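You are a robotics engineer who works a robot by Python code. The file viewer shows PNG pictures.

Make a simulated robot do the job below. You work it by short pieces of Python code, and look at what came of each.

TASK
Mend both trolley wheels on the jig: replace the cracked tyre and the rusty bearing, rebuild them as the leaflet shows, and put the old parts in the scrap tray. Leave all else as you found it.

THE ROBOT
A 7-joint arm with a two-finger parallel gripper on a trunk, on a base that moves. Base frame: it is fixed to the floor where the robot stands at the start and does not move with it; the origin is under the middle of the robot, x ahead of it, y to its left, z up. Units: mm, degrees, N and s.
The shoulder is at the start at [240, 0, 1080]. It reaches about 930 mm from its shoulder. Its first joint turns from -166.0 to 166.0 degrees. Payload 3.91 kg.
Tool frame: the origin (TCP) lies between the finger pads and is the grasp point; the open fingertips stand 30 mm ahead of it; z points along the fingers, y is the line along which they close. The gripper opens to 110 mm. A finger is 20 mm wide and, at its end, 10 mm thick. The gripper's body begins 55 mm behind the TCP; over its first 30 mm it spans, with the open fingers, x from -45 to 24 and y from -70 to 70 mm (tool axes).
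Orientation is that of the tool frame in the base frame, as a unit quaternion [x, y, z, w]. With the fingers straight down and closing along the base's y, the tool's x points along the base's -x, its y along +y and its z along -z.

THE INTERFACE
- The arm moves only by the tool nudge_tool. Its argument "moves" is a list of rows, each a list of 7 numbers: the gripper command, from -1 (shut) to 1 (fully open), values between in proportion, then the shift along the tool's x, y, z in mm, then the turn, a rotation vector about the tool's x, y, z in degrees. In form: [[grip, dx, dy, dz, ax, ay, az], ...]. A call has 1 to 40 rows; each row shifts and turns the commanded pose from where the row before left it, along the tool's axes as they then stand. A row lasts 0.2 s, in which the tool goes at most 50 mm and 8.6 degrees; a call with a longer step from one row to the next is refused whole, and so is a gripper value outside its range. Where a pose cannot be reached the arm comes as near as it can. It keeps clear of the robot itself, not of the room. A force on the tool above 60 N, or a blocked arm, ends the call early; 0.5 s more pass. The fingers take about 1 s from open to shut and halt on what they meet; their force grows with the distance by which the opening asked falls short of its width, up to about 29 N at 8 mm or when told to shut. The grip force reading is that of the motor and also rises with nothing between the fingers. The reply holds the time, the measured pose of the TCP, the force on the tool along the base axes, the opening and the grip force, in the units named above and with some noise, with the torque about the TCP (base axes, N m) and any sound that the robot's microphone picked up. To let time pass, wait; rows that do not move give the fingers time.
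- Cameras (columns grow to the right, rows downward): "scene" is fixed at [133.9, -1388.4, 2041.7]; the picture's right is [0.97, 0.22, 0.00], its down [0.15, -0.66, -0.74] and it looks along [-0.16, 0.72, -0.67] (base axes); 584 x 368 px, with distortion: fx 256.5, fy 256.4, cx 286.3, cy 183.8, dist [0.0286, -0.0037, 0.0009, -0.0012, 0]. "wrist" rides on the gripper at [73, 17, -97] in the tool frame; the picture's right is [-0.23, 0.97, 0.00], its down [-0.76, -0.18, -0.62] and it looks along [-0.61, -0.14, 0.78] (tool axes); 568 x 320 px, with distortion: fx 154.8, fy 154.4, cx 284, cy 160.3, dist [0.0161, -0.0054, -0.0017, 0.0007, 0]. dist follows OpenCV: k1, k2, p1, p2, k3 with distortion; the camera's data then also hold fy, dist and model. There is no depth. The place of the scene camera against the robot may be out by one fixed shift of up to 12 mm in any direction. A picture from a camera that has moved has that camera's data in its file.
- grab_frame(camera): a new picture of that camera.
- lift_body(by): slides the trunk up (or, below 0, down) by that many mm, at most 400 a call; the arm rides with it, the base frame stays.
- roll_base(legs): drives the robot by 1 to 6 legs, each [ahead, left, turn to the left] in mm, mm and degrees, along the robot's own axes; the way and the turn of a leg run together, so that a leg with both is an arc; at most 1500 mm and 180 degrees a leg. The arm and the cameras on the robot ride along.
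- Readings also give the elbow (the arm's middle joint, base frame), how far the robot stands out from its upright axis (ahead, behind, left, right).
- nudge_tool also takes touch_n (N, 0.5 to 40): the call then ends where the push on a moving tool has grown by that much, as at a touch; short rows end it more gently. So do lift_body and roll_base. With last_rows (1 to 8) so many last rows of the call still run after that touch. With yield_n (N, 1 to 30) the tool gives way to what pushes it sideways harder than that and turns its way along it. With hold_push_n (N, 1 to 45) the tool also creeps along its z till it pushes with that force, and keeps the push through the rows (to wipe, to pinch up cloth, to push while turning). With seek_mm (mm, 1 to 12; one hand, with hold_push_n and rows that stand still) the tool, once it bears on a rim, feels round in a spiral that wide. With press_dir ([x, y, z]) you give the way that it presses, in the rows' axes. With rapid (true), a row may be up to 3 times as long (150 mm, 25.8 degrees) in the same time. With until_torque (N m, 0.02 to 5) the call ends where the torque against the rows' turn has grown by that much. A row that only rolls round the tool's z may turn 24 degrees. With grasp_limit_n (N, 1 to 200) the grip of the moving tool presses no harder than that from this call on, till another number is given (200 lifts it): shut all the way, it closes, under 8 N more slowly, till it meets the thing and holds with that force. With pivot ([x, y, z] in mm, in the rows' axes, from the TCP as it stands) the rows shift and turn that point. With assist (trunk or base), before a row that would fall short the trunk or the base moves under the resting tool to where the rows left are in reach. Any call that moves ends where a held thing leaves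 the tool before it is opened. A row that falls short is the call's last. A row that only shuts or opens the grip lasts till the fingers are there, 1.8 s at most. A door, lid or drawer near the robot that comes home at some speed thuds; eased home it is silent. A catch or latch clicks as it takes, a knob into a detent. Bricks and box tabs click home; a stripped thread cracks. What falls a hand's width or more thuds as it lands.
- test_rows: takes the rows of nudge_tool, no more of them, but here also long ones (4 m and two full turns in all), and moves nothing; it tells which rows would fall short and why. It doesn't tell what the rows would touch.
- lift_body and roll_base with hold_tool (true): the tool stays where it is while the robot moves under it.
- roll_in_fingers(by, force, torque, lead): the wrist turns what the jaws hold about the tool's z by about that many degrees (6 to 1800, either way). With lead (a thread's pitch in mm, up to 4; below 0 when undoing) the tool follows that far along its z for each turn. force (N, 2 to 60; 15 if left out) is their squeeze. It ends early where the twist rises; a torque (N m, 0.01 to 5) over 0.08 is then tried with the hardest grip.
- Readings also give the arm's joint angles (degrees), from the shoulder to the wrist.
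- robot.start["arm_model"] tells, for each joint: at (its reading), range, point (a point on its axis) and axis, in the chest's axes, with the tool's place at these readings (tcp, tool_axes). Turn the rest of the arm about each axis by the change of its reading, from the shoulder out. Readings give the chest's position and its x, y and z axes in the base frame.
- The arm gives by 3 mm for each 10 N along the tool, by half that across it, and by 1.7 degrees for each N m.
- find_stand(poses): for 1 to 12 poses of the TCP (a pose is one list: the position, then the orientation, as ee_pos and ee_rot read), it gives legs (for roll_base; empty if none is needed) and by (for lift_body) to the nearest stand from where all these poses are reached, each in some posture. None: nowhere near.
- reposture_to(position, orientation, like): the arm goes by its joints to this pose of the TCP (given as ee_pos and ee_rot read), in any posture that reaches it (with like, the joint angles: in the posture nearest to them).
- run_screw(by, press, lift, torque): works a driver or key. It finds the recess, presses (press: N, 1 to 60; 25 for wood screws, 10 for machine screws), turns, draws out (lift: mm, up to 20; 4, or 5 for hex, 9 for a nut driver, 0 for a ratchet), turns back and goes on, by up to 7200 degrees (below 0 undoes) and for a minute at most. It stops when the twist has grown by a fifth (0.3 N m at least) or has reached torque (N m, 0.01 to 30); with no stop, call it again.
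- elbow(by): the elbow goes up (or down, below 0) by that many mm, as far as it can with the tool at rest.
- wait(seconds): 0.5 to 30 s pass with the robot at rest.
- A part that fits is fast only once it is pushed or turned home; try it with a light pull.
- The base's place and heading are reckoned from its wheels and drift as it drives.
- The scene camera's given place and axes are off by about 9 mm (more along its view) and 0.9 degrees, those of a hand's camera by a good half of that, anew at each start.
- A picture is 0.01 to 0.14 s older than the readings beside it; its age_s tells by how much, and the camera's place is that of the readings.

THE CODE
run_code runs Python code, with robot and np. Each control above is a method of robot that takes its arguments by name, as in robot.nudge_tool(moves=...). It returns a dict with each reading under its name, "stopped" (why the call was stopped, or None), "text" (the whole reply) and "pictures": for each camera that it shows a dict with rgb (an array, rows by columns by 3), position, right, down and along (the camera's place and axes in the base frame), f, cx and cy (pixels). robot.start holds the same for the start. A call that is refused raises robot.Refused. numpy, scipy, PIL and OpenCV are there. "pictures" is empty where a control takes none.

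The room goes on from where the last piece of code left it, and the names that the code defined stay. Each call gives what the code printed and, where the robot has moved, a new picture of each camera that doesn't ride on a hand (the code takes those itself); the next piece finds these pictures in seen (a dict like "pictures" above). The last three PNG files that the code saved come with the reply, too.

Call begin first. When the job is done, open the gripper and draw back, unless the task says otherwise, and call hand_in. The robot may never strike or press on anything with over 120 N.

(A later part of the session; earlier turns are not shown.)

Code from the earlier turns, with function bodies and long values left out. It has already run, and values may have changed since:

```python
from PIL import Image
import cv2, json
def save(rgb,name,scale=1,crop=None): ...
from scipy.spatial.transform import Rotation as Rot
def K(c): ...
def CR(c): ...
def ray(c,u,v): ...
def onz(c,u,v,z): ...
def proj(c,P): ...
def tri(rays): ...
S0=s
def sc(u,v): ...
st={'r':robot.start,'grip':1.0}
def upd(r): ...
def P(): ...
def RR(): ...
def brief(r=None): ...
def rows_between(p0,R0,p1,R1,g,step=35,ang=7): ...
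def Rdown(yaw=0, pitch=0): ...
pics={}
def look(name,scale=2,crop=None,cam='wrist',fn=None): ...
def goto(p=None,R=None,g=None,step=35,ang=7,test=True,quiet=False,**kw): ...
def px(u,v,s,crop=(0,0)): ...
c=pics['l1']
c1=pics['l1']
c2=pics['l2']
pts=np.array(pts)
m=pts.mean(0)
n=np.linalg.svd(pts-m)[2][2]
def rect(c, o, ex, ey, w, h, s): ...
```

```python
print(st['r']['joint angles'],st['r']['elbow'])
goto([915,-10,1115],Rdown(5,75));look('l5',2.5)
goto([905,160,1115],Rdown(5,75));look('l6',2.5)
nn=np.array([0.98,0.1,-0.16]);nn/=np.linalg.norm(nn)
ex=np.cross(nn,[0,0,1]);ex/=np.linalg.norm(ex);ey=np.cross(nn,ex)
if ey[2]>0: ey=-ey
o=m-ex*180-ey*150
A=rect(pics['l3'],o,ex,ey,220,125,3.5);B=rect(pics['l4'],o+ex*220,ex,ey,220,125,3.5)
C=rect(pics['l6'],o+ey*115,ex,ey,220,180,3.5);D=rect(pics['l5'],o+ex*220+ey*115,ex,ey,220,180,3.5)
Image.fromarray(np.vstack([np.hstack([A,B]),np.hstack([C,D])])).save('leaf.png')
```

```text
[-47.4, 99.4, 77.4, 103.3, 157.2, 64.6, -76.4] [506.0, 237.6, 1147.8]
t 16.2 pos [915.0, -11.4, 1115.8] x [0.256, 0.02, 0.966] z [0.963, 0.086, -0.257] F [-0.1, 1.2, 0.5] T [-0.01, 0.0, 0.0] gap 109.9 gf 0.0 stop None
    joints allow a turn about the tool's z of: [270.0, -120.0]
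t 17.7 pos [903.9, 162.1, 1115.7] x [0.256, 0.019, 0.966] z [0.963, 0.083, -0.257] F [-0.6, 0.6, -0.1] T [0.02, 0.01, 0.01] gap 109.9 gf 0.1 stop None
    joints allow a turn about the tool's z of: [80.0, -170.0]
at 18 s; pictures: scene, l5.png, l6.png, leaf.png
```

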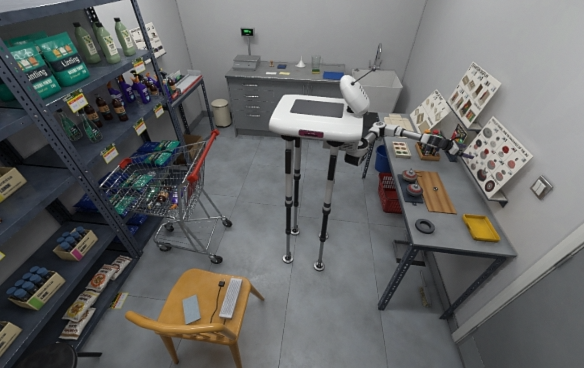

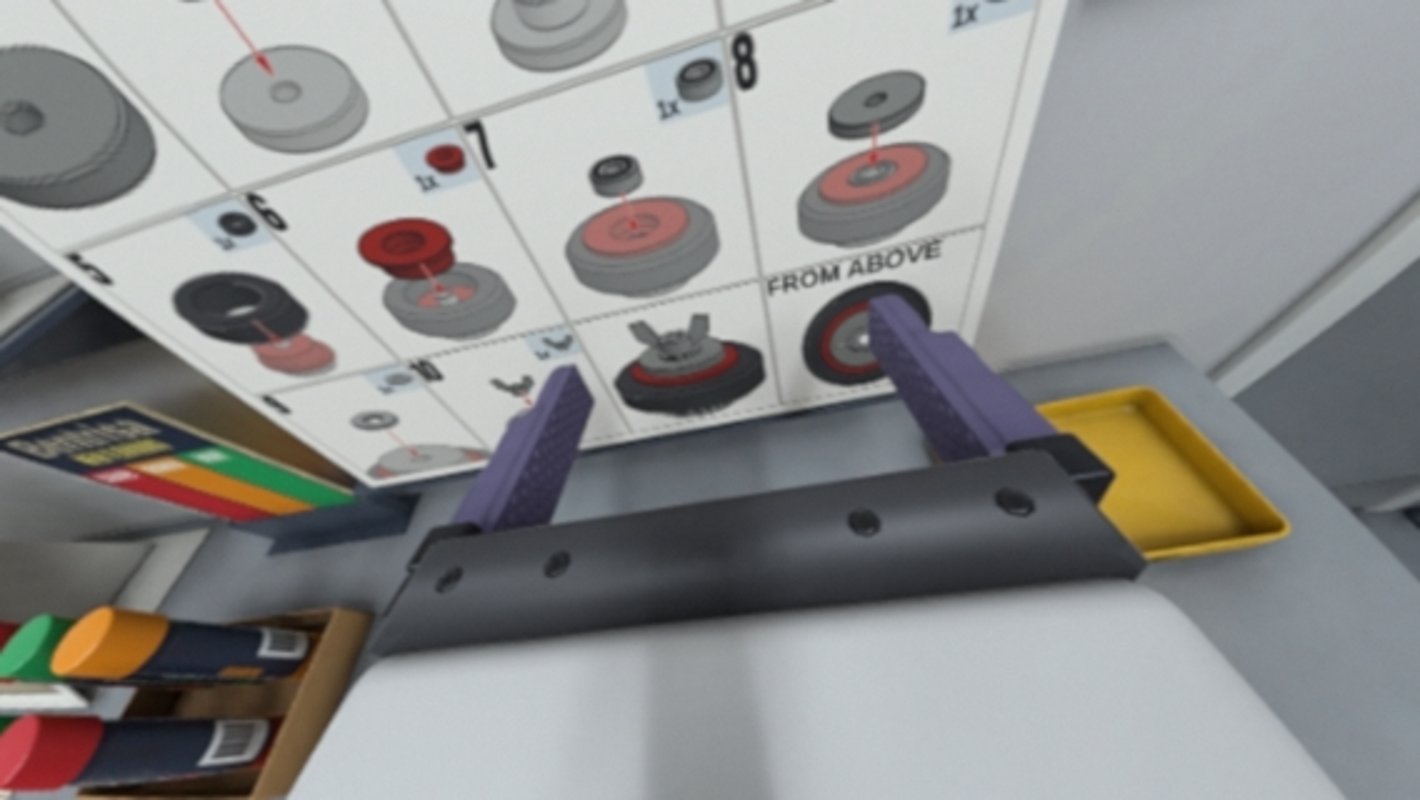

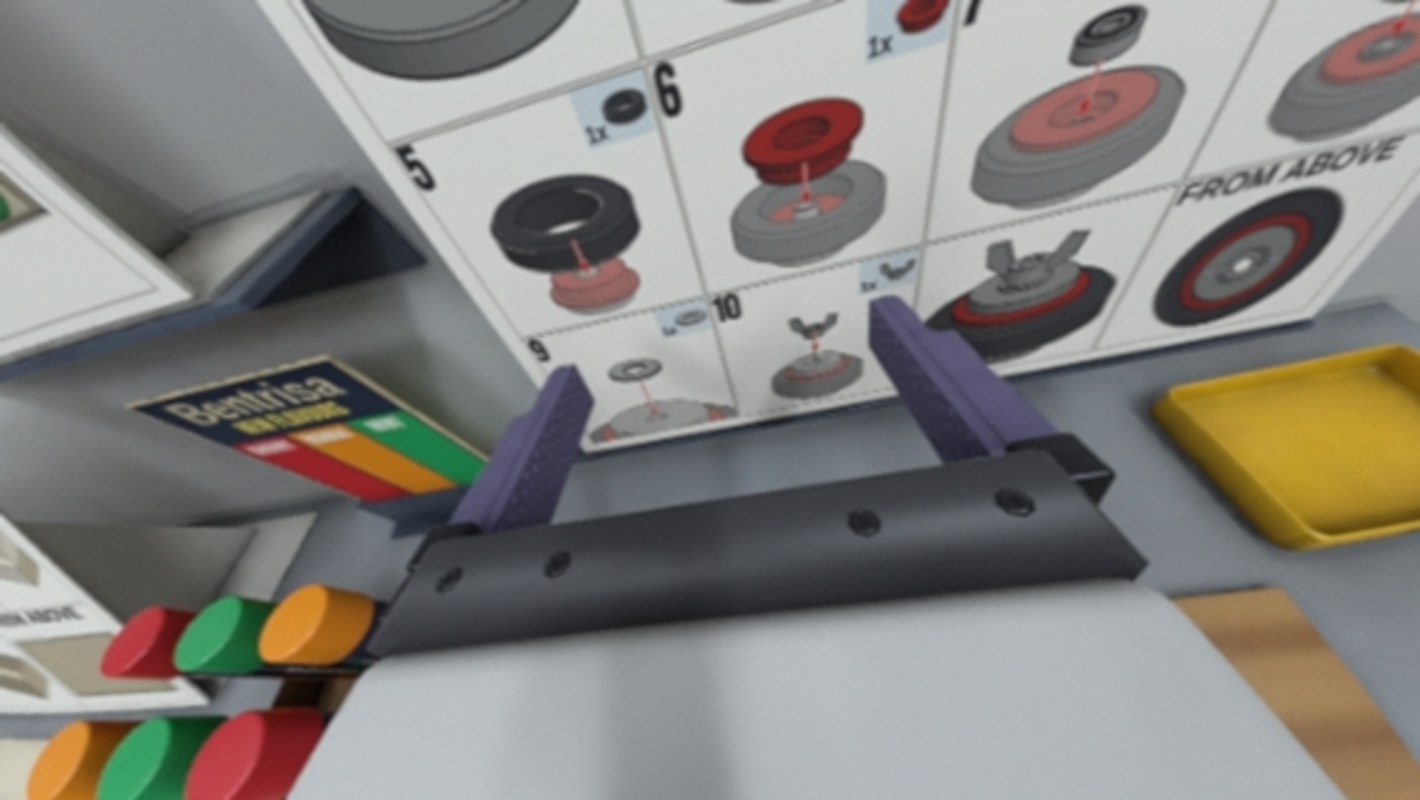

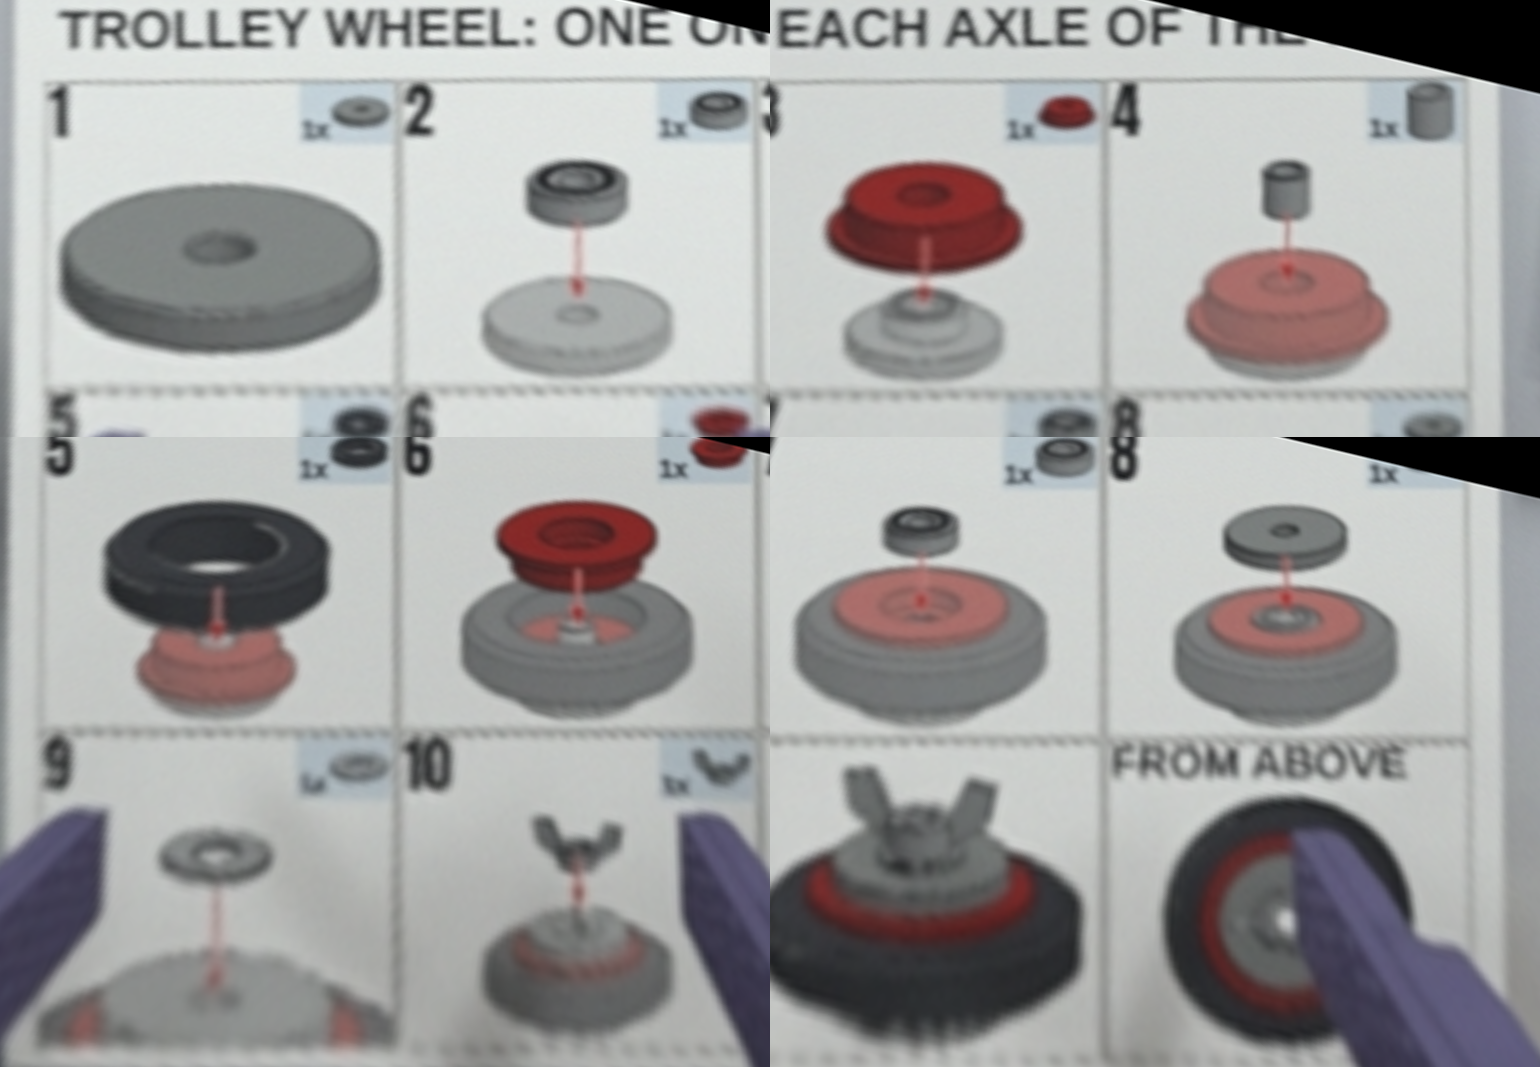

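```python
goto([800,100,1150],Rdown(5,60))
goto([700,60,1120],Rdown(5,0))
print(st['r']['text'])
for i in range(4):
    upd(robot.nudge_tool(moves=[[1,0,0,0,0,0,0]]*2));brief()
for i in range(3):
    upd(robot.wait(seconds=0.5));brief()
for d in (10,-10,10,-10):
    upd(robot.nudge_tool(moves=[[1,d,0,0,0,0,0]]));brief()
```

```text
t 18.9 pos [801.3, 98.9, 1148.8] x [0.499, 0.049, 0.865] z [0.862, 0.072, -0.502] F [0.0, -0.2, -0.2] T [0.0, 0.01, 0.02] gap 109.9 gf 0.1 stop None
    joints allow a turn about the tool's z of: [40.0, -160.0]
t 21.1 pos [697.1, 57.8, 1122.6] x [0.996, 0.086, 0.002] z [0.002, 0.004, -1.0] F [-0.5, -0.1, -0.3] T [0.0, 0.0, 0.02] gap 109.9 gf 0.0 stop None
    joints allow a turn about the tool's z of: [220.0, -130.0]
t: 21.1
ee_pos: [697.1, 57.8, 1122.6]
ee_rot: [0.999, 0.043, 0.001, -0.002]
contact_force: [-0.5, -0.1, -0.3]
ft_torque: [0.0, 0.0, 0.02]
finger_gap: 109.9
grip_force: 0.0
joint angles: [-62.0, 112.9, 71.6, 98.4, 64.1, 103.3, -48.2]
elbow: [426.1, 268.6, 1230.4]
joints allow a turn about the tool's z of: [220.0, -130.0]
trunk travel left (down, up): [-595.0, 88.0]
robot x, y, heading: [-1.1, 0.2, 0.0]
stands out: [799.0, 340.0, 346.0, 340.0]
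chest position: [140.0, -0.9, 1078.8]
chest axes: [[1.0, 0.0, 0.0001], [0.0, 1.0, 0.0], [-0.0001, 0.0, 1.0]]
t 21.6 pos [696.8, 57.8, 1122.2] x [0.996, 0.086, 0.004] z [0.004, 0.004, -1.0] F [-0.2, -0.2, 0.9] T [-0.01, 0.0, 0.01] gap 109.9 gf 0.1 stop None
    mean force: [-0.04, -0.37, 0.0] | joints allow a turn about the tool's z of: [220.0, -130.0]
t 22.1 pos [696.8, 57.8, 1122.2] x [0.996, 0.086, 0.004] z [0.004, 0.004, -1.0] F [-0.1, 0.7, 0.4] T [0.02, -0.02, -0.01] gap 109.9 gf 0.1 stop None
    mean force: [0.29, 0.08, -0.07] | joints allow a turn about the tool's z of: [220.0, -130.0]
t 22.6 pos [696.8, 57.8, 1122.2] x [0.996, 0.086, 0.004] z [0.004, 0.004, -1.0] F [-0.2, 0.0, -0.7] T [-0.03, -0.03, -0.05] gap 109.9 gf 0.0 stop None
    mean force: [-0.18, 0.14, 0.05] | joints allow a turn about the tool's z of: [220.0, -130.0]
t 23.1 pos [696.8, 57.8, 1122.2] x [0.996, 0.086, 0.004] z [0.004, 0.004, -1.0] F [-0.5, -0.4, 0.2] T [0.01, 0.01, 0.02] gap 109.9 gf 0.0 stop None
    mean force: [0.01, -0.23, 0.48] | joints allow a turn about the tool's z of: [220.0, -130.0]
t 23.6 pos [696.8, 57.8, 1122.2] x [0.996, 0.086, 0.004] z [0.004, 0.004, -1.0] F [0.6, 0.3, 0.3] T [-0.02, 0.01, -0.04] gap 109.9 gf 0.1 stop None
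    mean force: [0.36, 0.15, 0.48]
t 24.1 pos [696.8, 57.8, 1122.2] x [0.996, 0.086, 0.004] z [0.004, 0.004, -1.0] F [-0.4, 0.1, -0.2] T [-0.02, -0.02, 0.01] gap 109.9 gf 0.1 stop None
    mean force: [0.28, 0.25, 0.02]
t 24.6 pos [696.8, 57.8, 1122.2] x [0.996, 0.086, 0.004] z [0.004, 0.004, -1.0] F [0.0, -0.6, 0.8] T [0.01, 0.03, -0.02] gap 109.9 gf 0.1 stop None
    mean force: [0.1, -0.18, 0.31]
t 25.2 pos [707.1, 60.5, 1122.7] x [0.996, 0.086, 0.002] z [0.002, 0.002, -1.0] F [0.3, -0.5, 0.0] T [-0.02, 0.02, 0.0] gap 109.9 gf 0.1 stop None
    joints allow a turn about the tool's z of: [220.0, -130.0]
t 25.8 pos [698.8, 58.6, 1123.5] x [0.996, 0.086, -0.002] z [-0.002, 0.004, -1.0] F [-0.4, 0.3, -0.6] T [-0.01, 0.01, -0.01] gap 109.9 gf 0.0 stop None
    joints allow a turn about the tool's z of: [220.0, -130.0]
t 26.4 pos [709.7, 59.8, 1122.4] x [0.996, 0.088, -0.006] z [-0.006, -0.0, -1.0] F [0.3, 0.2, 0.5] T [0.02, 0.03, 0.0] gap 109.9 gf 0.1 stop None
    joints allow a turn about the tool's z of: [220.0, -130.0]
t 27.0 pos [698.2, 58.3, 1122.7] x [0.996, 0.088, -0.002] z [-0.002, -0.0, -1.0] F [0.4, -0.5, 0.8] T [0.03, -0.01, -0.03] gap 109.9 gf 0.0 stop None
    joints allow a turn about the tool's z of: [220.0, -130.0]
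at 27 s; pictures: scene
```

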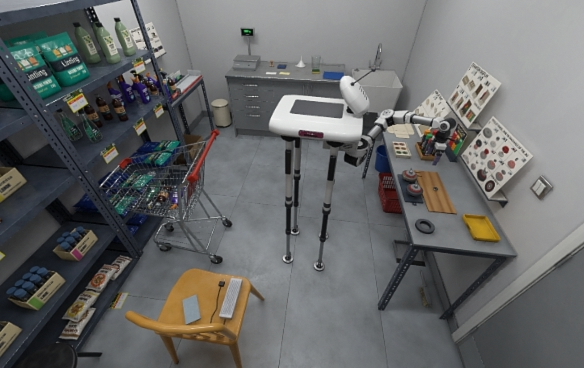

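```python
st['cp']=np.array([698.3,58.6,1122.8]); st['cR']=RR()
def apply_rows(p,R,rows):
    p=p.copy()
    for r_ in rows:
        p=p+R.apply(r_[1:4]); R=R*Rot.from_rotvec(np.radians(r_[4:7]))
    return p,R
def sync():
    st['cp']=P(); st['cR']=RR()
def nudge(rows,**kw):
    rows=[[float(x) for x in r_] for r_ in rows]
    r=upd(robot.nudge_tool(moves=rows,**kw)); st['grip']=rows[-1][0]
    if r['stopped'] or any(k in kw for k in ('yield_n','hold_push_n','seek_mm')): sync()
    else: st['cp'],st['cR']=apply_rows(st['cp'],st['cR'],rows)
    return r
def goto(p=None,R=None,g=None,step=35,ang=7,test=True,quiet=False,tail=0,**kw):
    if g is None: g=st['grip']
    p=st['cp'] if p is None else np.array(p,float); R=st['cR'] if R is None else R
    rows=rows_between(st['cp'],st['cR'],p,R,g,step,ang)+[[g,0,0,0,0,0,0]]*tail
    for i in range(0,len(rows),40):
        if test:
            t=robot.test_rows(moves=rows[i:i+40])
            ws=t.get('would fall short')
            if ws: raise RuntimeError('short: '+t['text'])
        r=nudge(rows[i:i+40],**kw)
        if r['stopped']: break
    if not quiet: brief()
    return r
def brief(r=None):
    r=r or st['r']
    R=Rot.from_quat(r['ee_rot']).as_matrix()
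    print('t',r.get('t'),'pos',r['ee_pos'],'cmd',st['cp'].round(1).tolist(),'yaw %.1f'%np.degrees(np.arctan2(R[1,0],R[0,0])),'z',R[:,2].round(3).tolist(),'F',r['contact_force'],'T',r['ft_torque'],'gap',r['finger_gap'],'gf',r['grip_force'],'stop',r['stopped'])
    known=('t:','ee_pos','ee_rot','contact_force','ft_torque','finger_gap','grip_force','joint angles','elbow','trunk travel','robot x','stands out','chest ','joints allow')
    ex=[l for l in r['text'].split('\n') if not l.startswith(known)]
    if ex: print('   ',' | '.join(ex))
for i in range(6):
    goto(st['cp']+[0.5,0,0],test=False,tail=1)
for i in range(6):
    goto(st['cp']+[0,0.5,0],test=False,tail=1)
for i in range(4):
    goto(st['cp']+[0,0,-1],test=False,tail=1)
```

```text
t 27.4 pos [698.6, 58.0, 1122.7] cmd [698.8, 58.6, 1122.8] yaw 5.0 z [-0.004, -0.0, -1.0] F [-0.2, -0.3, 0.1] T [0.0, -0.03, -0.02] gap 109.9 gf 0.0 stop None
t 27.9 pos [698.7, 58.0, 1122.7] cmd [699.3, 58.6, 1122.8] yaw 5.0 z [-0.004, -0.0, -1.0] F [0.3, 0.8, 0.5] T [0.0, 0.02, -0.01] gap 109.9 gf 0.0 stop None
t 28.4 pos [698.7, 58.0, 1122.7] cmd [699.8, 58.6, 1122.8] yaw 5.0 z [-0.004, -0.0, -1.0] F [0.2, -0.2, -0.1] T [-0.01, -0.05, -0.02] gap 109.9 gf 0.1 stop None
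t 28.9 pos [699.2, 57.4, 1122.5] cmd [700.3, 58.6, 1122.8] yaw 5.0 z [-0.004, -0.0, -1.0] F [0.4, 0.4, -0.3] T [-0.02, -0.04, -0.02] gap 109.9 gf 0.0 stop None
t 29.4 pos [700.9, 58.7, 1123.4] cmd [700.8, 58.6, 1122.8] yaw 5.0 z [-0.004, -0.0, -1.0] F [0.2, -0.3, -0.1] T [-0.03, 0.01, 0.01] gap 109.9 gf 0.1 stop None
t 30.0 pos [701.3, 59.5, 1121.8] cmd [701.3, 58.6, 1122.8] yaw 5.0 z [-0.004, -0.0, -1.0] F [-0.4, -0.7, -0.4] T [0.0, 0.02, 0.0] gap 109.9 gf 0.0 stop None
t 30.5 pos [702.2, 59.5, 1124.2] cmd [701.3, 59.1, 1122.8] yaw 5.0 z [-0.004, -0.0, -1.0] F [0.7, 0.3, 0.2] T [0.0, 0.01, 0.0] gap 109.9 gf 0.1 stop None
t 31.2 pos [703.0, 60.5, 1122.0] cmd [701.3, 59.6, 1122.8] yaw 5.0 z [-0.004, -0.0, -1.0] F [0.0, -0.1, 1.0] T [-0.02, -0.02, -0.04] gap 109.9 gf 0.1 stop None
t 31.8 pos [702.7, 61.1, 1122.1] cmd [701.3, 60.1, 1122.8] yaw 5.0 z [-0.004, -0.0, -1.0] F [0.4, -1.1, -0.2] T [0.01, 0.02, 0.01] gap 109.9 gf 0.0 stop None
t 32.3 pos [702.7, 61.0, 1122.1] cmd [701.3, 60.6, 1122.8] yaw 5.0 z [-0.004, -0.0, -1.0] F [-0.6, 0.2, 0.6] T [0.03, -0.02, -0.02] gap 109.9 gf 0.0 stop None
t 32.8 pos [702.7, 61.0, 1122.1] cmd [701.3, 61.1, 1122.8] yaw 5.0 z [-0.004, -0.0, -1.0] F [0.5, -0.5, 0.0] T [0.03, 0.0, -0.02] gap 109.9 gf 0.1 stop None
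t 33.3 pos [702.0, 63.1, 1122.1] cmd [701.3, 61.6, 1122.8] yaw 5.0 z [-0.004, -0.0, -1.0] F [0.8, 0.2, 0.4] T [-0.02, 0.0, 0.04] gap 109.9 gf 0.0 stop None
t 33.8 pos [702.0, 63.0, 1122.0] cmd [701.3, 61.6, 1121.8] yaw 5.0 z [-0.004, -0.0, -1.0] F [-0.7, 0.1, 0.5] T [0.01, 0.01, -0.02] gap 109.9 gf 0.1 stop None
t 34.3 pos [700.4, 62.7, 1120.8] cmd [701.3, 61.6, 1120.8] yaw 5.0 z [-0.004, -0.0, -1.0] F [0.5, -0.3, 0.1] T [0.01, 0.04, 0.03] gap 109.9 gf 0.0 stop None
t 34.8 pos [702.6, 61.7, 1120.2] cmd [701.3, 61.6, 1119.8] yaw 5.0 z [-0.004, -0.0, -1.0] F [0.1, -0.3, 0.4] T [0.02, -0.02, 0.02] gap 109.9 gf 0.0 stop None
t 35.3 pos [702.6, 61.9, 1119.9] cmd [701.3, 61.6, 1118.8] yaw 5.0 z [-0.004, -0.0, -1.0] F [-0.8, 0.6, -0.6] T [-0.01, 0.03, -0.01] gap 109.9 gf 0.0 stop None
at 35 s; pictures: scene
```

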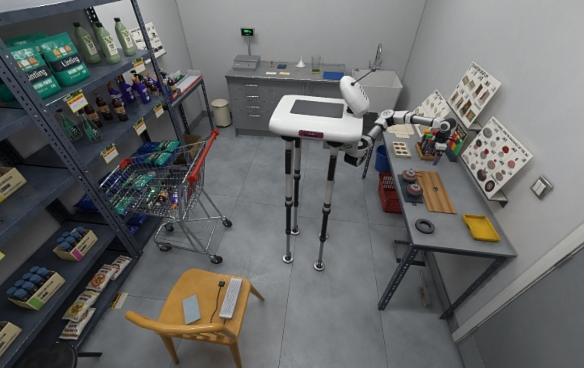

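```python
def look(name,scale=2,crop=None,cam='wrist',fn=None,show=True):
    c=robot.grab_frame(camera=cam)['pictures'][cam]; c['tp']=P(); c['tR']=RR(); pics[name]=c
    if show: save(c['rgb'],(fn or name)+'.png',scale,crop)
    return c
def still(n=2):
    nudge([[st['grip'],0,0,0,0,0,0]]*n)
cal=[]
views=[([690,35,1090],5),([640,100,1030],5),([650,-35,1030],5),([740,35,1040],5),
       ([680,35,1060],50),([660,80,1030],95),([660,-40,1030],95),([700,35,1080],-40),([655,110,1030],-85),([660,-20,1030],-85),([700,35,1080],-130),([665,100,1030],-175),([675,-35,1030],-175),([760,40,1060],-175)]
for i,(p,y) in enumerate(views):
    goto(p,Rdown(y),tail=2,quiet=True)
    look('c%d'%i,show=False);cal.append('c%d'%i)
    print(i,P(),st['r']['joint angles'],st['r']['elbow'])
def sheet(names,fn,cols=3,crop=(100,0,480,200),s=1.4):
    ims=[np.array(Image.fromarray(pics[n]['rgb']).crop(crop).resize((int((crop[2]-crop[0])*s),int((crop[3]-crop[1])*s)),Image.BICUBIC)) for n in names]
    while len(ims)%cols: ims.append(np.zeros_like(ims[0]))
    Image.fromarray(np.vstack([np.hstack(ims[i:i+cols]) for i in range(0,len(ims),cols)])).save(fn)
sheet(cal,'sheet.png')
```

```text
0 [ 691.4   37.6 1087.8] [-60.9, 110.4, 73.5, 103.6, 65.9, 100.3, -52.9] [427.7, 276.6, 1213.4]
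1 [ 642.    99.7 1029.6] [-74.7, 104.4, 74.6, 115.8, 70.1, 97.1, -49.3] [365.3, 327.9, 1179.3]
2 [ 651.1  -35.4 1031.2] [-57.1, 109.2, 77.3, 116.1, 67.0, 92.6, -66.7] [449.2, 265.9, 1208.6]
3 [ 740.9   35.9 1041. ] [-55.3, 107.4, 80.8, 97.1, 71.2, 96.8, -49.3] [462.9, 261.3, 1194.7]
4 [ 679.3   35.4 1060.1] [-63.4, 111.4, 76.5, 108.4, 65.6, 95.2, -98.6] [417.8, 282.2, 1218.7]
5 [ 659.5   80.8 1029.1] [-71.8, 110.6, 79.2, 113.4, 67.1, 91.3, -139.2] [380.1, 304.6, 1214.2]
6 [ 659.5  -38.6 1027.4] [-56.1, 111.1, 79.2, 114.6, 66.6, 90.7, -155.8] [456.5, 255.0, 1215.7]
7 [ 699.7   34.9 1080.1] [-58.3, 105.1, 71.1, 102.6, 70.5, 104.3, -9.3] [449.5, 274.1, 1183.7]
8 [ 654.4  108.7 1031.4] [-73.7, 103.6, 75.0, 112.9, 71.3, 98.1, 42.7] [370.2, 323.5, 1175.3]
9 [ 659.5  -18.8 1032. ] [-58.4, 107.4, 76.6, 114.6, 68.5, 94.5, 25.8] [447.3, 273.2, 1196.7]
10 [ 699.1   36.  1080.4] [-59.1, 106.9, 72.5, 102.8, 69.2, 102.4, 81.3] [444.3, 274.1, 1194.0]
11 [ 664.3  100.9 1030.8] [-71.2, 102.7, 74.8, 111.6, 72.7, 99.0, 131.3] [386.7, 317.9, 1168.8]
12 [ 673.4  -34.3 1030.3] [-54.5, 106.7, 77.4, 112.0, 70.0, 95.1, 114.3] [467.5, 259.2, 1191.3]
13 [ 760.3   40.4 1061.8] [-52.6, 106.8, 78.6, 91.3, 72.8, 100.5, 132.7] [472.8, 251.9, 1191.8]
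at 59 s; pictures: scene, sheet.png
```

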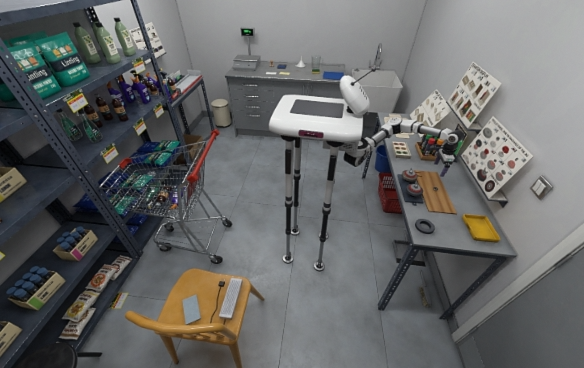

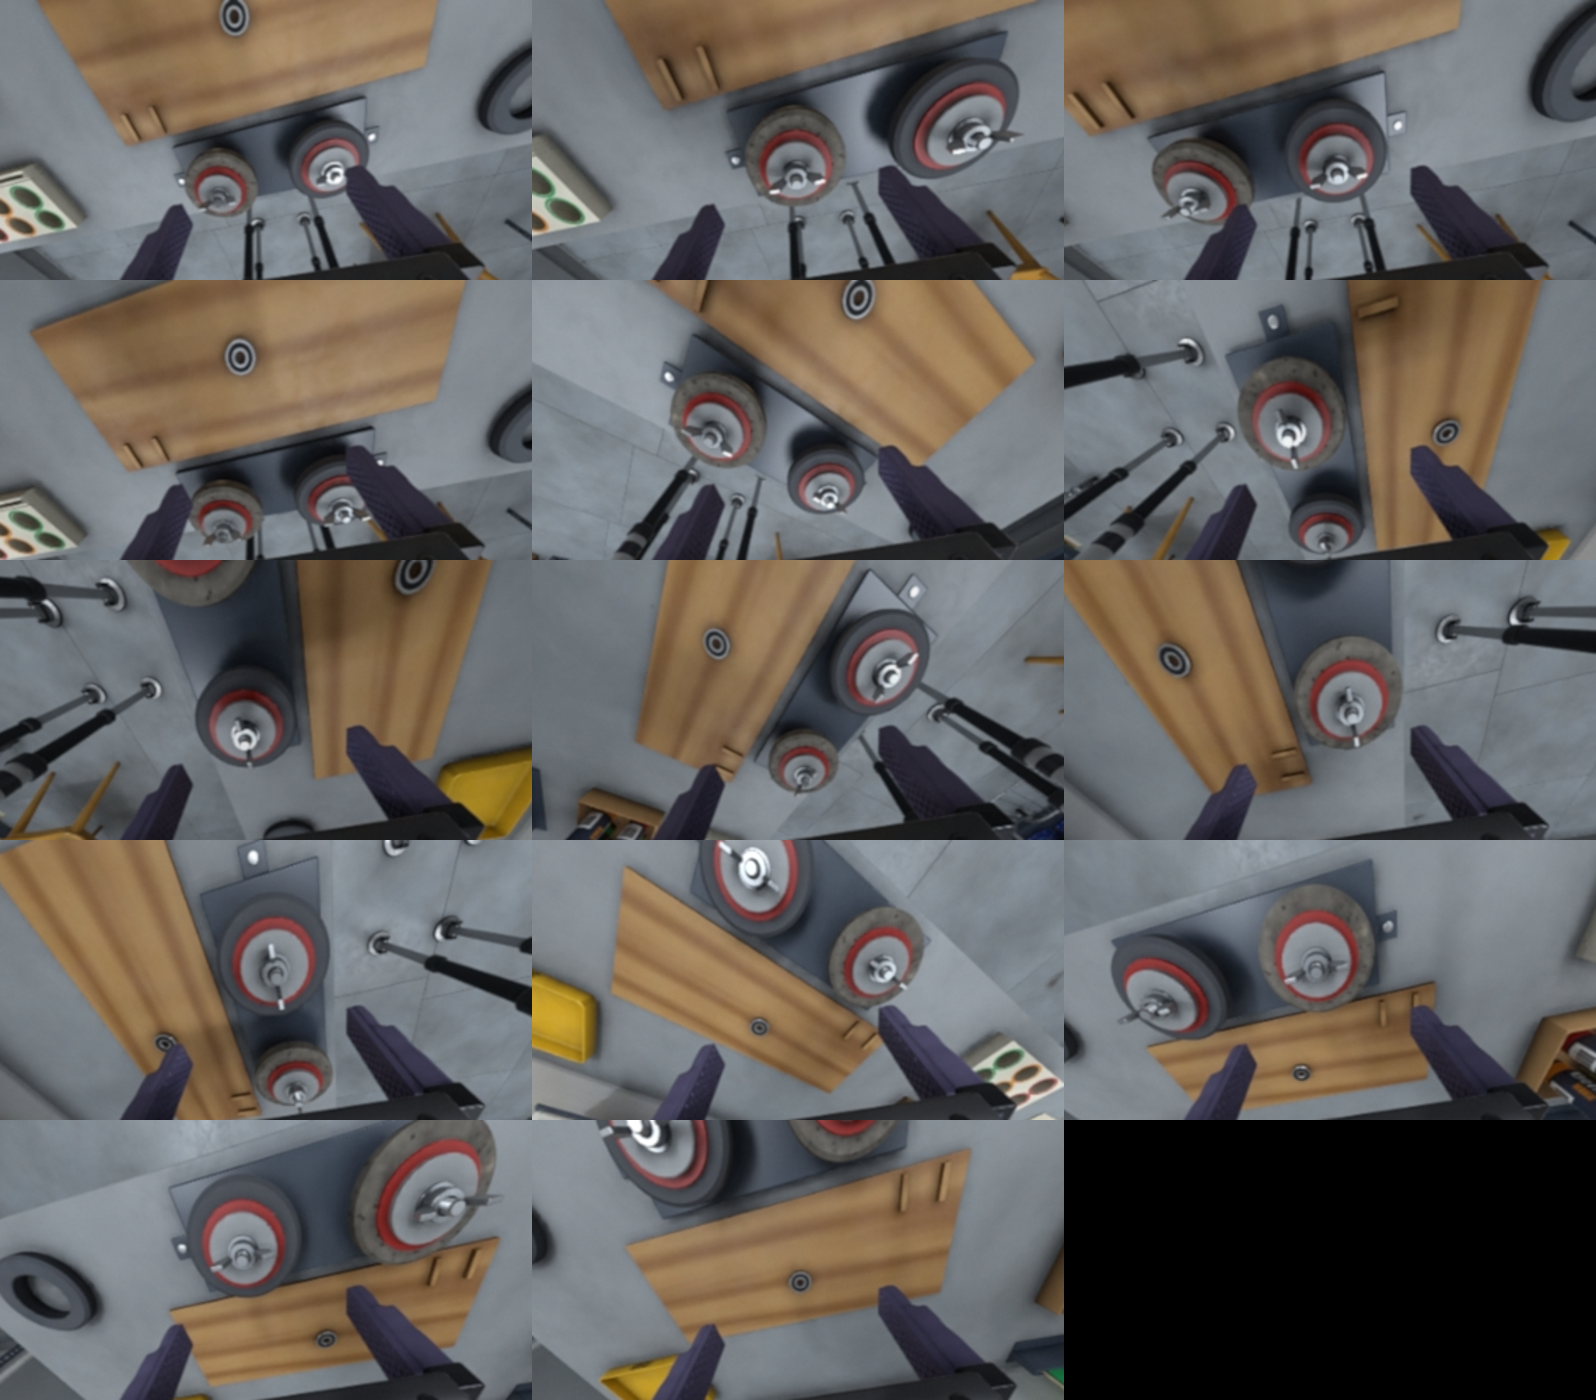

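```python
def sh(i,u,v): return ((u-532*(i%3)+.5)/1.4-.5+100,(v-280*(i//3)+.5)/1.4-.5)
def T(l): return tri([ray(pics['c%d'%i],*sh(i,u,v)) for i,u,v in l])
print('bearing',T([(0,234,16),(3,240,357),(4,858,299),(5,1446,433),(7,715,644),(8,1173,661),(10,759,1026),(11,1301,1073),(12,326,1339),(13,800,1282)]))
print('axA',T([(1,796,180),(5,1291,436),(8,1353,714),(11,1317,970),(12,453,1208),(10,884,971)]))
print('axB',T([(2,1338,176),(6,246,741),(7,891,679),(9,276,974),(12,242,1254),(1,983,139)]))
print('b1',T([(0,123,145),(1,664,110),(3,126,472),(11,1434,984),(12,498,1238),(13,970,1149)]))
print('b4',T([(0,426,67),(3,434,399),(6,316,778),(10,625,866),(12,170,1310),(13,627,1246)]))
print('b2',T([(3,32,331),(7,635,741),(10,833,1093),(13,940,1292)]))
print('b3',T([(4,1035,359),(10,611,992),(12,203,1385)]))
print('screwA',T([(1,735,160),(4,668,377),(5,1274,322),(11,1387,926)]))
print('screwB',T([(0,372,136),(2,1398,126),(7,915,592),(9,253,857),(12,181,1248)]))
print('peg1top',T([(1,675,94),(11,1416,1006),(13,941,1198),(12,471,1276),(3,133,463)]))
print('peg2top',T([(1,714,85),(11,1383,1023),(13,901,1209),(12,432,1284),(3,162,457)]))
```

```text
bearing (array([796.19,  48.21, 884.14]), [2.3454765713697174, 2.71800830248416, 3.3013629876064923, 1.3743891215305006, 0.9739219745234265, 5.0667649520801845, 0.2493391944067709, 4.411954453119801, 1.0422857154221818, 3.45233466437676])
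axA (array([634.6 ,  97.67, 963.75]), [2.411871688967571, 4.674909311407903, 5.391908186618851, 4.901073938665841, 1.948810541202905, 1.8622391523427961])
axB (array([645.15, -43.5 , 963.99]), [3.924908843345074, 4.0060890205756206, 2.396483957725774, 2.122551864982227, 2.6927642661112134, 1.0623453812409458])
b1 (array([690.85, 224.24, 877.74]), [2.7493797153634167, 4.343512429352632, 0.5016419635554875, 2.136603740716962, 4.101658221877796, 3.7032020508214067])
b4 (array([ 726.44, -155.97,  878.76]), [4.885916767516531, 0.8931887591295639, 1.0065875392803, 0.686851573204927, 2.1271076792089243, 4.176517779405544])
b2 (array([842.03, 241.05, 874.51]), [4.626049320670523, 0.8554348291109857, 6.920415377541945, 3.809230289886845])
b3 (array([ 884.5 , -152.54,  867.38]), [3.006319179004475, 6.346251509265475, 7.48182791454113])
screwA (array([628.16, 166.95, 880.69]), [1.8268093841057125, 2.3099271508577632, 2.653703926242113, 3.4157362946041814])
screwB (array([ 652.29, -113.79,  880.5 ]), [2.3139491048352543, 2.751226205123576, 1.1319585504714025, 2.007464963199531, 1.6594835452016456])
peg1top (array([712.5 , 194.32, 900.8 ]), [12.505026210869934, 10.472079681937824, 14.901741669066631, 8.17306715690778, 2.129738695953367])
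peg2top (array([716.87, 154.8 , 907.31]), [14.771620200439285, 9.458947045517325, 13.204672629150794, 7.894209223607026, 3.49443112911497])
at 59 s; pictures: none, as the robot has not moved
```

```python
from scipy.optimize import least_squares
obs={'bearing':[(0,234,16),(3,240,357),(4,858,299),(5,1446,433),(7,715,644),(8,1173,661),(10,759,1026),(11,1301,1073),(12,326,1339),(13,800,1282)],
'axA':[(1,796,180),(5,1291,436),(8,1353,714),(11,1317,970),(12,453,1208),(10,884,971)],
'axB':[(2,1338,176),(6,246,741),(7,891,679),(9,276,974),(12,242,1254),(1,983,139)],
'b1':[(0,123,145),(1,664,110),(3,126,472),(11,1434,984),(12,498,1238),(13,970,1149)],
'b4':[(0,426,67),(3,434,399),(6,316,778),(10,625,866),(12,170,1310),(13,627,1246)],
'b2':[(3,32,331),(7,635,741),(10,833,1093),(13,940,1292)],
'sA':[(1,735,160),(4,668,377),(5,1274,322),(11,1387,926)],
'sB':[(0,372,136),(2,1398,126),(7,915,592),(9,253,857),(12,181,1248)]}
# nominal mount from the pictures
ms=[(pics[n]['tR'].inv().apply(np.array(pics[n]['position'])-pics[n]['tp']),pics[n]['tR'].inv()*Rot.from_matrix(CR(pics[n]))) for n in cal]
print(np.array([a for a,b in ms]).std(0),np.array([a for a,b in ms]).mean(0))
M0p=np.array([a for a,b in ms]).mean(0); M0R=Rot.concatenate([b for a,b in ms]).mean()
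print([round(np.degrees((M0R.inv()*b).magnitude()),2) for a,b in ms])
def fix(c,h=None):
    h=HE if h is None else h
    Rc=Rot.from_matrix(CR(c)); Rt=Rc*M0R.inv()
    Rn=(Rc*Rot.from_rotvec(np.radians(h[3:6]))).as_matrix()
    d=dict(c); d['position']=np.array(c['position'])+Rt.apply(h[:3]); d['right'],d['down'],d['along']=Rn.T
    return d
names=list(obs); X0=np.array([T(obs[n])[0] for n in names])
def res(x):
    cs=[fix(pics[n],x[:6]) for n in cal];out=[]
    for k,n in enumerate(names):
        for i,u,v in obs[n]:
            out+=list(proj(cs[i],x[6+3*k:9+3*k])[0]-sh(i,u,v))
    return np.array(out+list(x[:3]/10)+list(x[3:6]/1))
so=least_squares(res,np.r_[np.zeros(6),X0.ravel()],loss='soft_l1')
HE=so.x[:6];print(HE,np.sqrt(np.mean(so.fun**2)))
for k,n in enumerate(names): print(n,so.x[6+3*k:9+3*k])
```

```text
[0.89 0.72 0.93] [ 72.6   17.15 -96.64]
[np.float64(0.08), np.float64(0.06), np.float64(0.1), np.float64(0.17), np.float64(0.13), np.float64(0.07), np.float64(0.07), np.float64(0.12), np.float64(0.09), np.float64(0.04), np.float64(0.19), np.float64(0.12), np.float64(0.18), np.float64(0.2)]
[ 2.66 -4.68 -0.03  0.44  0.45  0.36] 0.7790060211606061
bearing [799.63  47.94 874.95]
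axA [633.77  98.21 957.68]
axB [645.08 -44.64 957.29]
b1 [691.36 229.47 867.96]
b4 [ 726.93 -163.52  866.54]
b2 [846.93 244.58 864.47]
sA [626.09 171.26 868.67]
sB [ 652.13 -118.11  869.34]
at 59 s; pictures: none, as the robot has not moved
```

```python
from scipy.ndimage import map_coordinates
def chan(c,kind):
    a=c['rgb'].astype(float)
    if kind=='red': return a[...,0]-0.5*(a[...,1]+a[...,2])
    if kind=='wood': return a[...,0]-a[...,2]
    if kind=='g': return a[...,1]
    if kind=='lum': return a.mean(2)
def fingermask(c):
    a=c['rgb'].astype(float)
    m=((a[...,2]-a[...,1])>12)&((a[...,0]-a[...,1])>2)&(a[...,2]>a[...,0])
    m=cv2.morphologyEx(m.astype(np.uint8),cv2.MORPH_OPEN,np.ones((2,2),np.uint8))
    m=cv2.dilate(m,np.ones((7,7),np.uint8))>0
    V,U=np.mgrid[:320,:568]
    return m|(V>215-(U-170)*0.135-4)
def cyl(c,cx,cy,r,z0,z1,th):
    n=np.c_[np.cos(th),np.sin(th)];p=np.array([cx,cy])+r*n
    face=((np.array(c['position'])[:2]-p)*n).sum(1)>0
    return np.c_[p,np.where(face,z0,z1)],np.c_[n,np.zeros(len(th))]
def find_edges(c,Pw,N,kind,sign,rng=3.0,minstep=12):
    # sign=+1: channel rises along N
    uv=proj(c,Pw);t=np.cross([0,0,1],N);tv=proj(c,Pw+0.2*t)-uv;nv=proj(c,Pw+0.2*N)-uv
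    tv/=np.linalg.norm(tv,axis=1)[:,None];n=np.c_[tv[:,1],-tv[:,0]];n*=np.sign((n*nv).sum(1))[:,None]
    s=np.arange(-rng-1,rng+1.01,0.25);I=chan(c,kind);fm=fingermask(c)
    Q=uv[:,None]+s[None,:,None]*n[:,None]
    pr=map_coordinates(I,[Q[...,1],Q[...,0]],order=3,mode='nearest')
    g=sign*(pr[:,4:]-pr[:,:-4]);ss=s[2:-2]
    k=g.argmax(1);ok=(k>0)&(k<len(ss)-1)&(g.max(1)>minstep)
    k=np.clip(k,1,len(ss)-2);i=np.arange(len(k));a,b,d=g[i,k-1],g[i,k],g[i,k+1]
    off=ss[k]+0.25*0.5*(a-d)/np.minimum(a-2*b+d,-1e-6)
    e=uv+off[:,None]*n
    q=(Pw-np.array(c['position']))@CR(c)
    ok&=(e[:,0]>4)&(e[:,0]<563)&(e[:,1]>4)&(e[:,1]<315)&(q[:,2]>0.35*np.linalg.norm(q,axis=1))
    ok&=~fm[np.clip(e[:,1].round().astype(int),0,319),np.clip(e[:,0].round().astype(int),0,567)]
    return e,n,ok
def overlay(c,curves,fn,scale=4,crop=(150,0,420,200)):
    im=np.array(Image.fromarray(c['rgb']).crop(crop).resize(((crop[2]-crop[0])*scale,(crop[3]-crop[1])*scale),Image.BICUBIC))
    for Pw in curves:
        for u,v in proj(c,Pw):
            if abs(u)<2000 and abs(v)<2000: cv2.circle(im,(int(round((u-crop[0]+.5)*scale-.5)),int(round((v-crop[1]+.5)*scale-.5))),1,(0,255,0),-1)
    if fn: Image.fromarray(im).save(fn)
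    return im
def top(c,x,y,z,half=60,s=5):
    # top view: up = +x, right = -y
    return rect(c,[x+half,y+half,z],[0,-1,0],[-1,0,0],2*half,2*half,s)
ims=[top(fix(pics[n]),634,98,925,60,4) for n in ('c1','c5','c8','c11')]+[top(fix(pics[n]),645,-44.6,925,60,4) for n in ('c2','c6','c9','c12')]
Image.fromarray(np.vstack([np.hstack(ims[:4]),np.hstack(ims[4:])])).save('a.png')
save(pics['c11']['rgb'],'b.png',6,(170,0,380,170))
save(pics['c1']['rgb'],'c.png',6,(220,20,470,170))
```

```text
at 59 s; pictures: a.png, b.png, c.png
```

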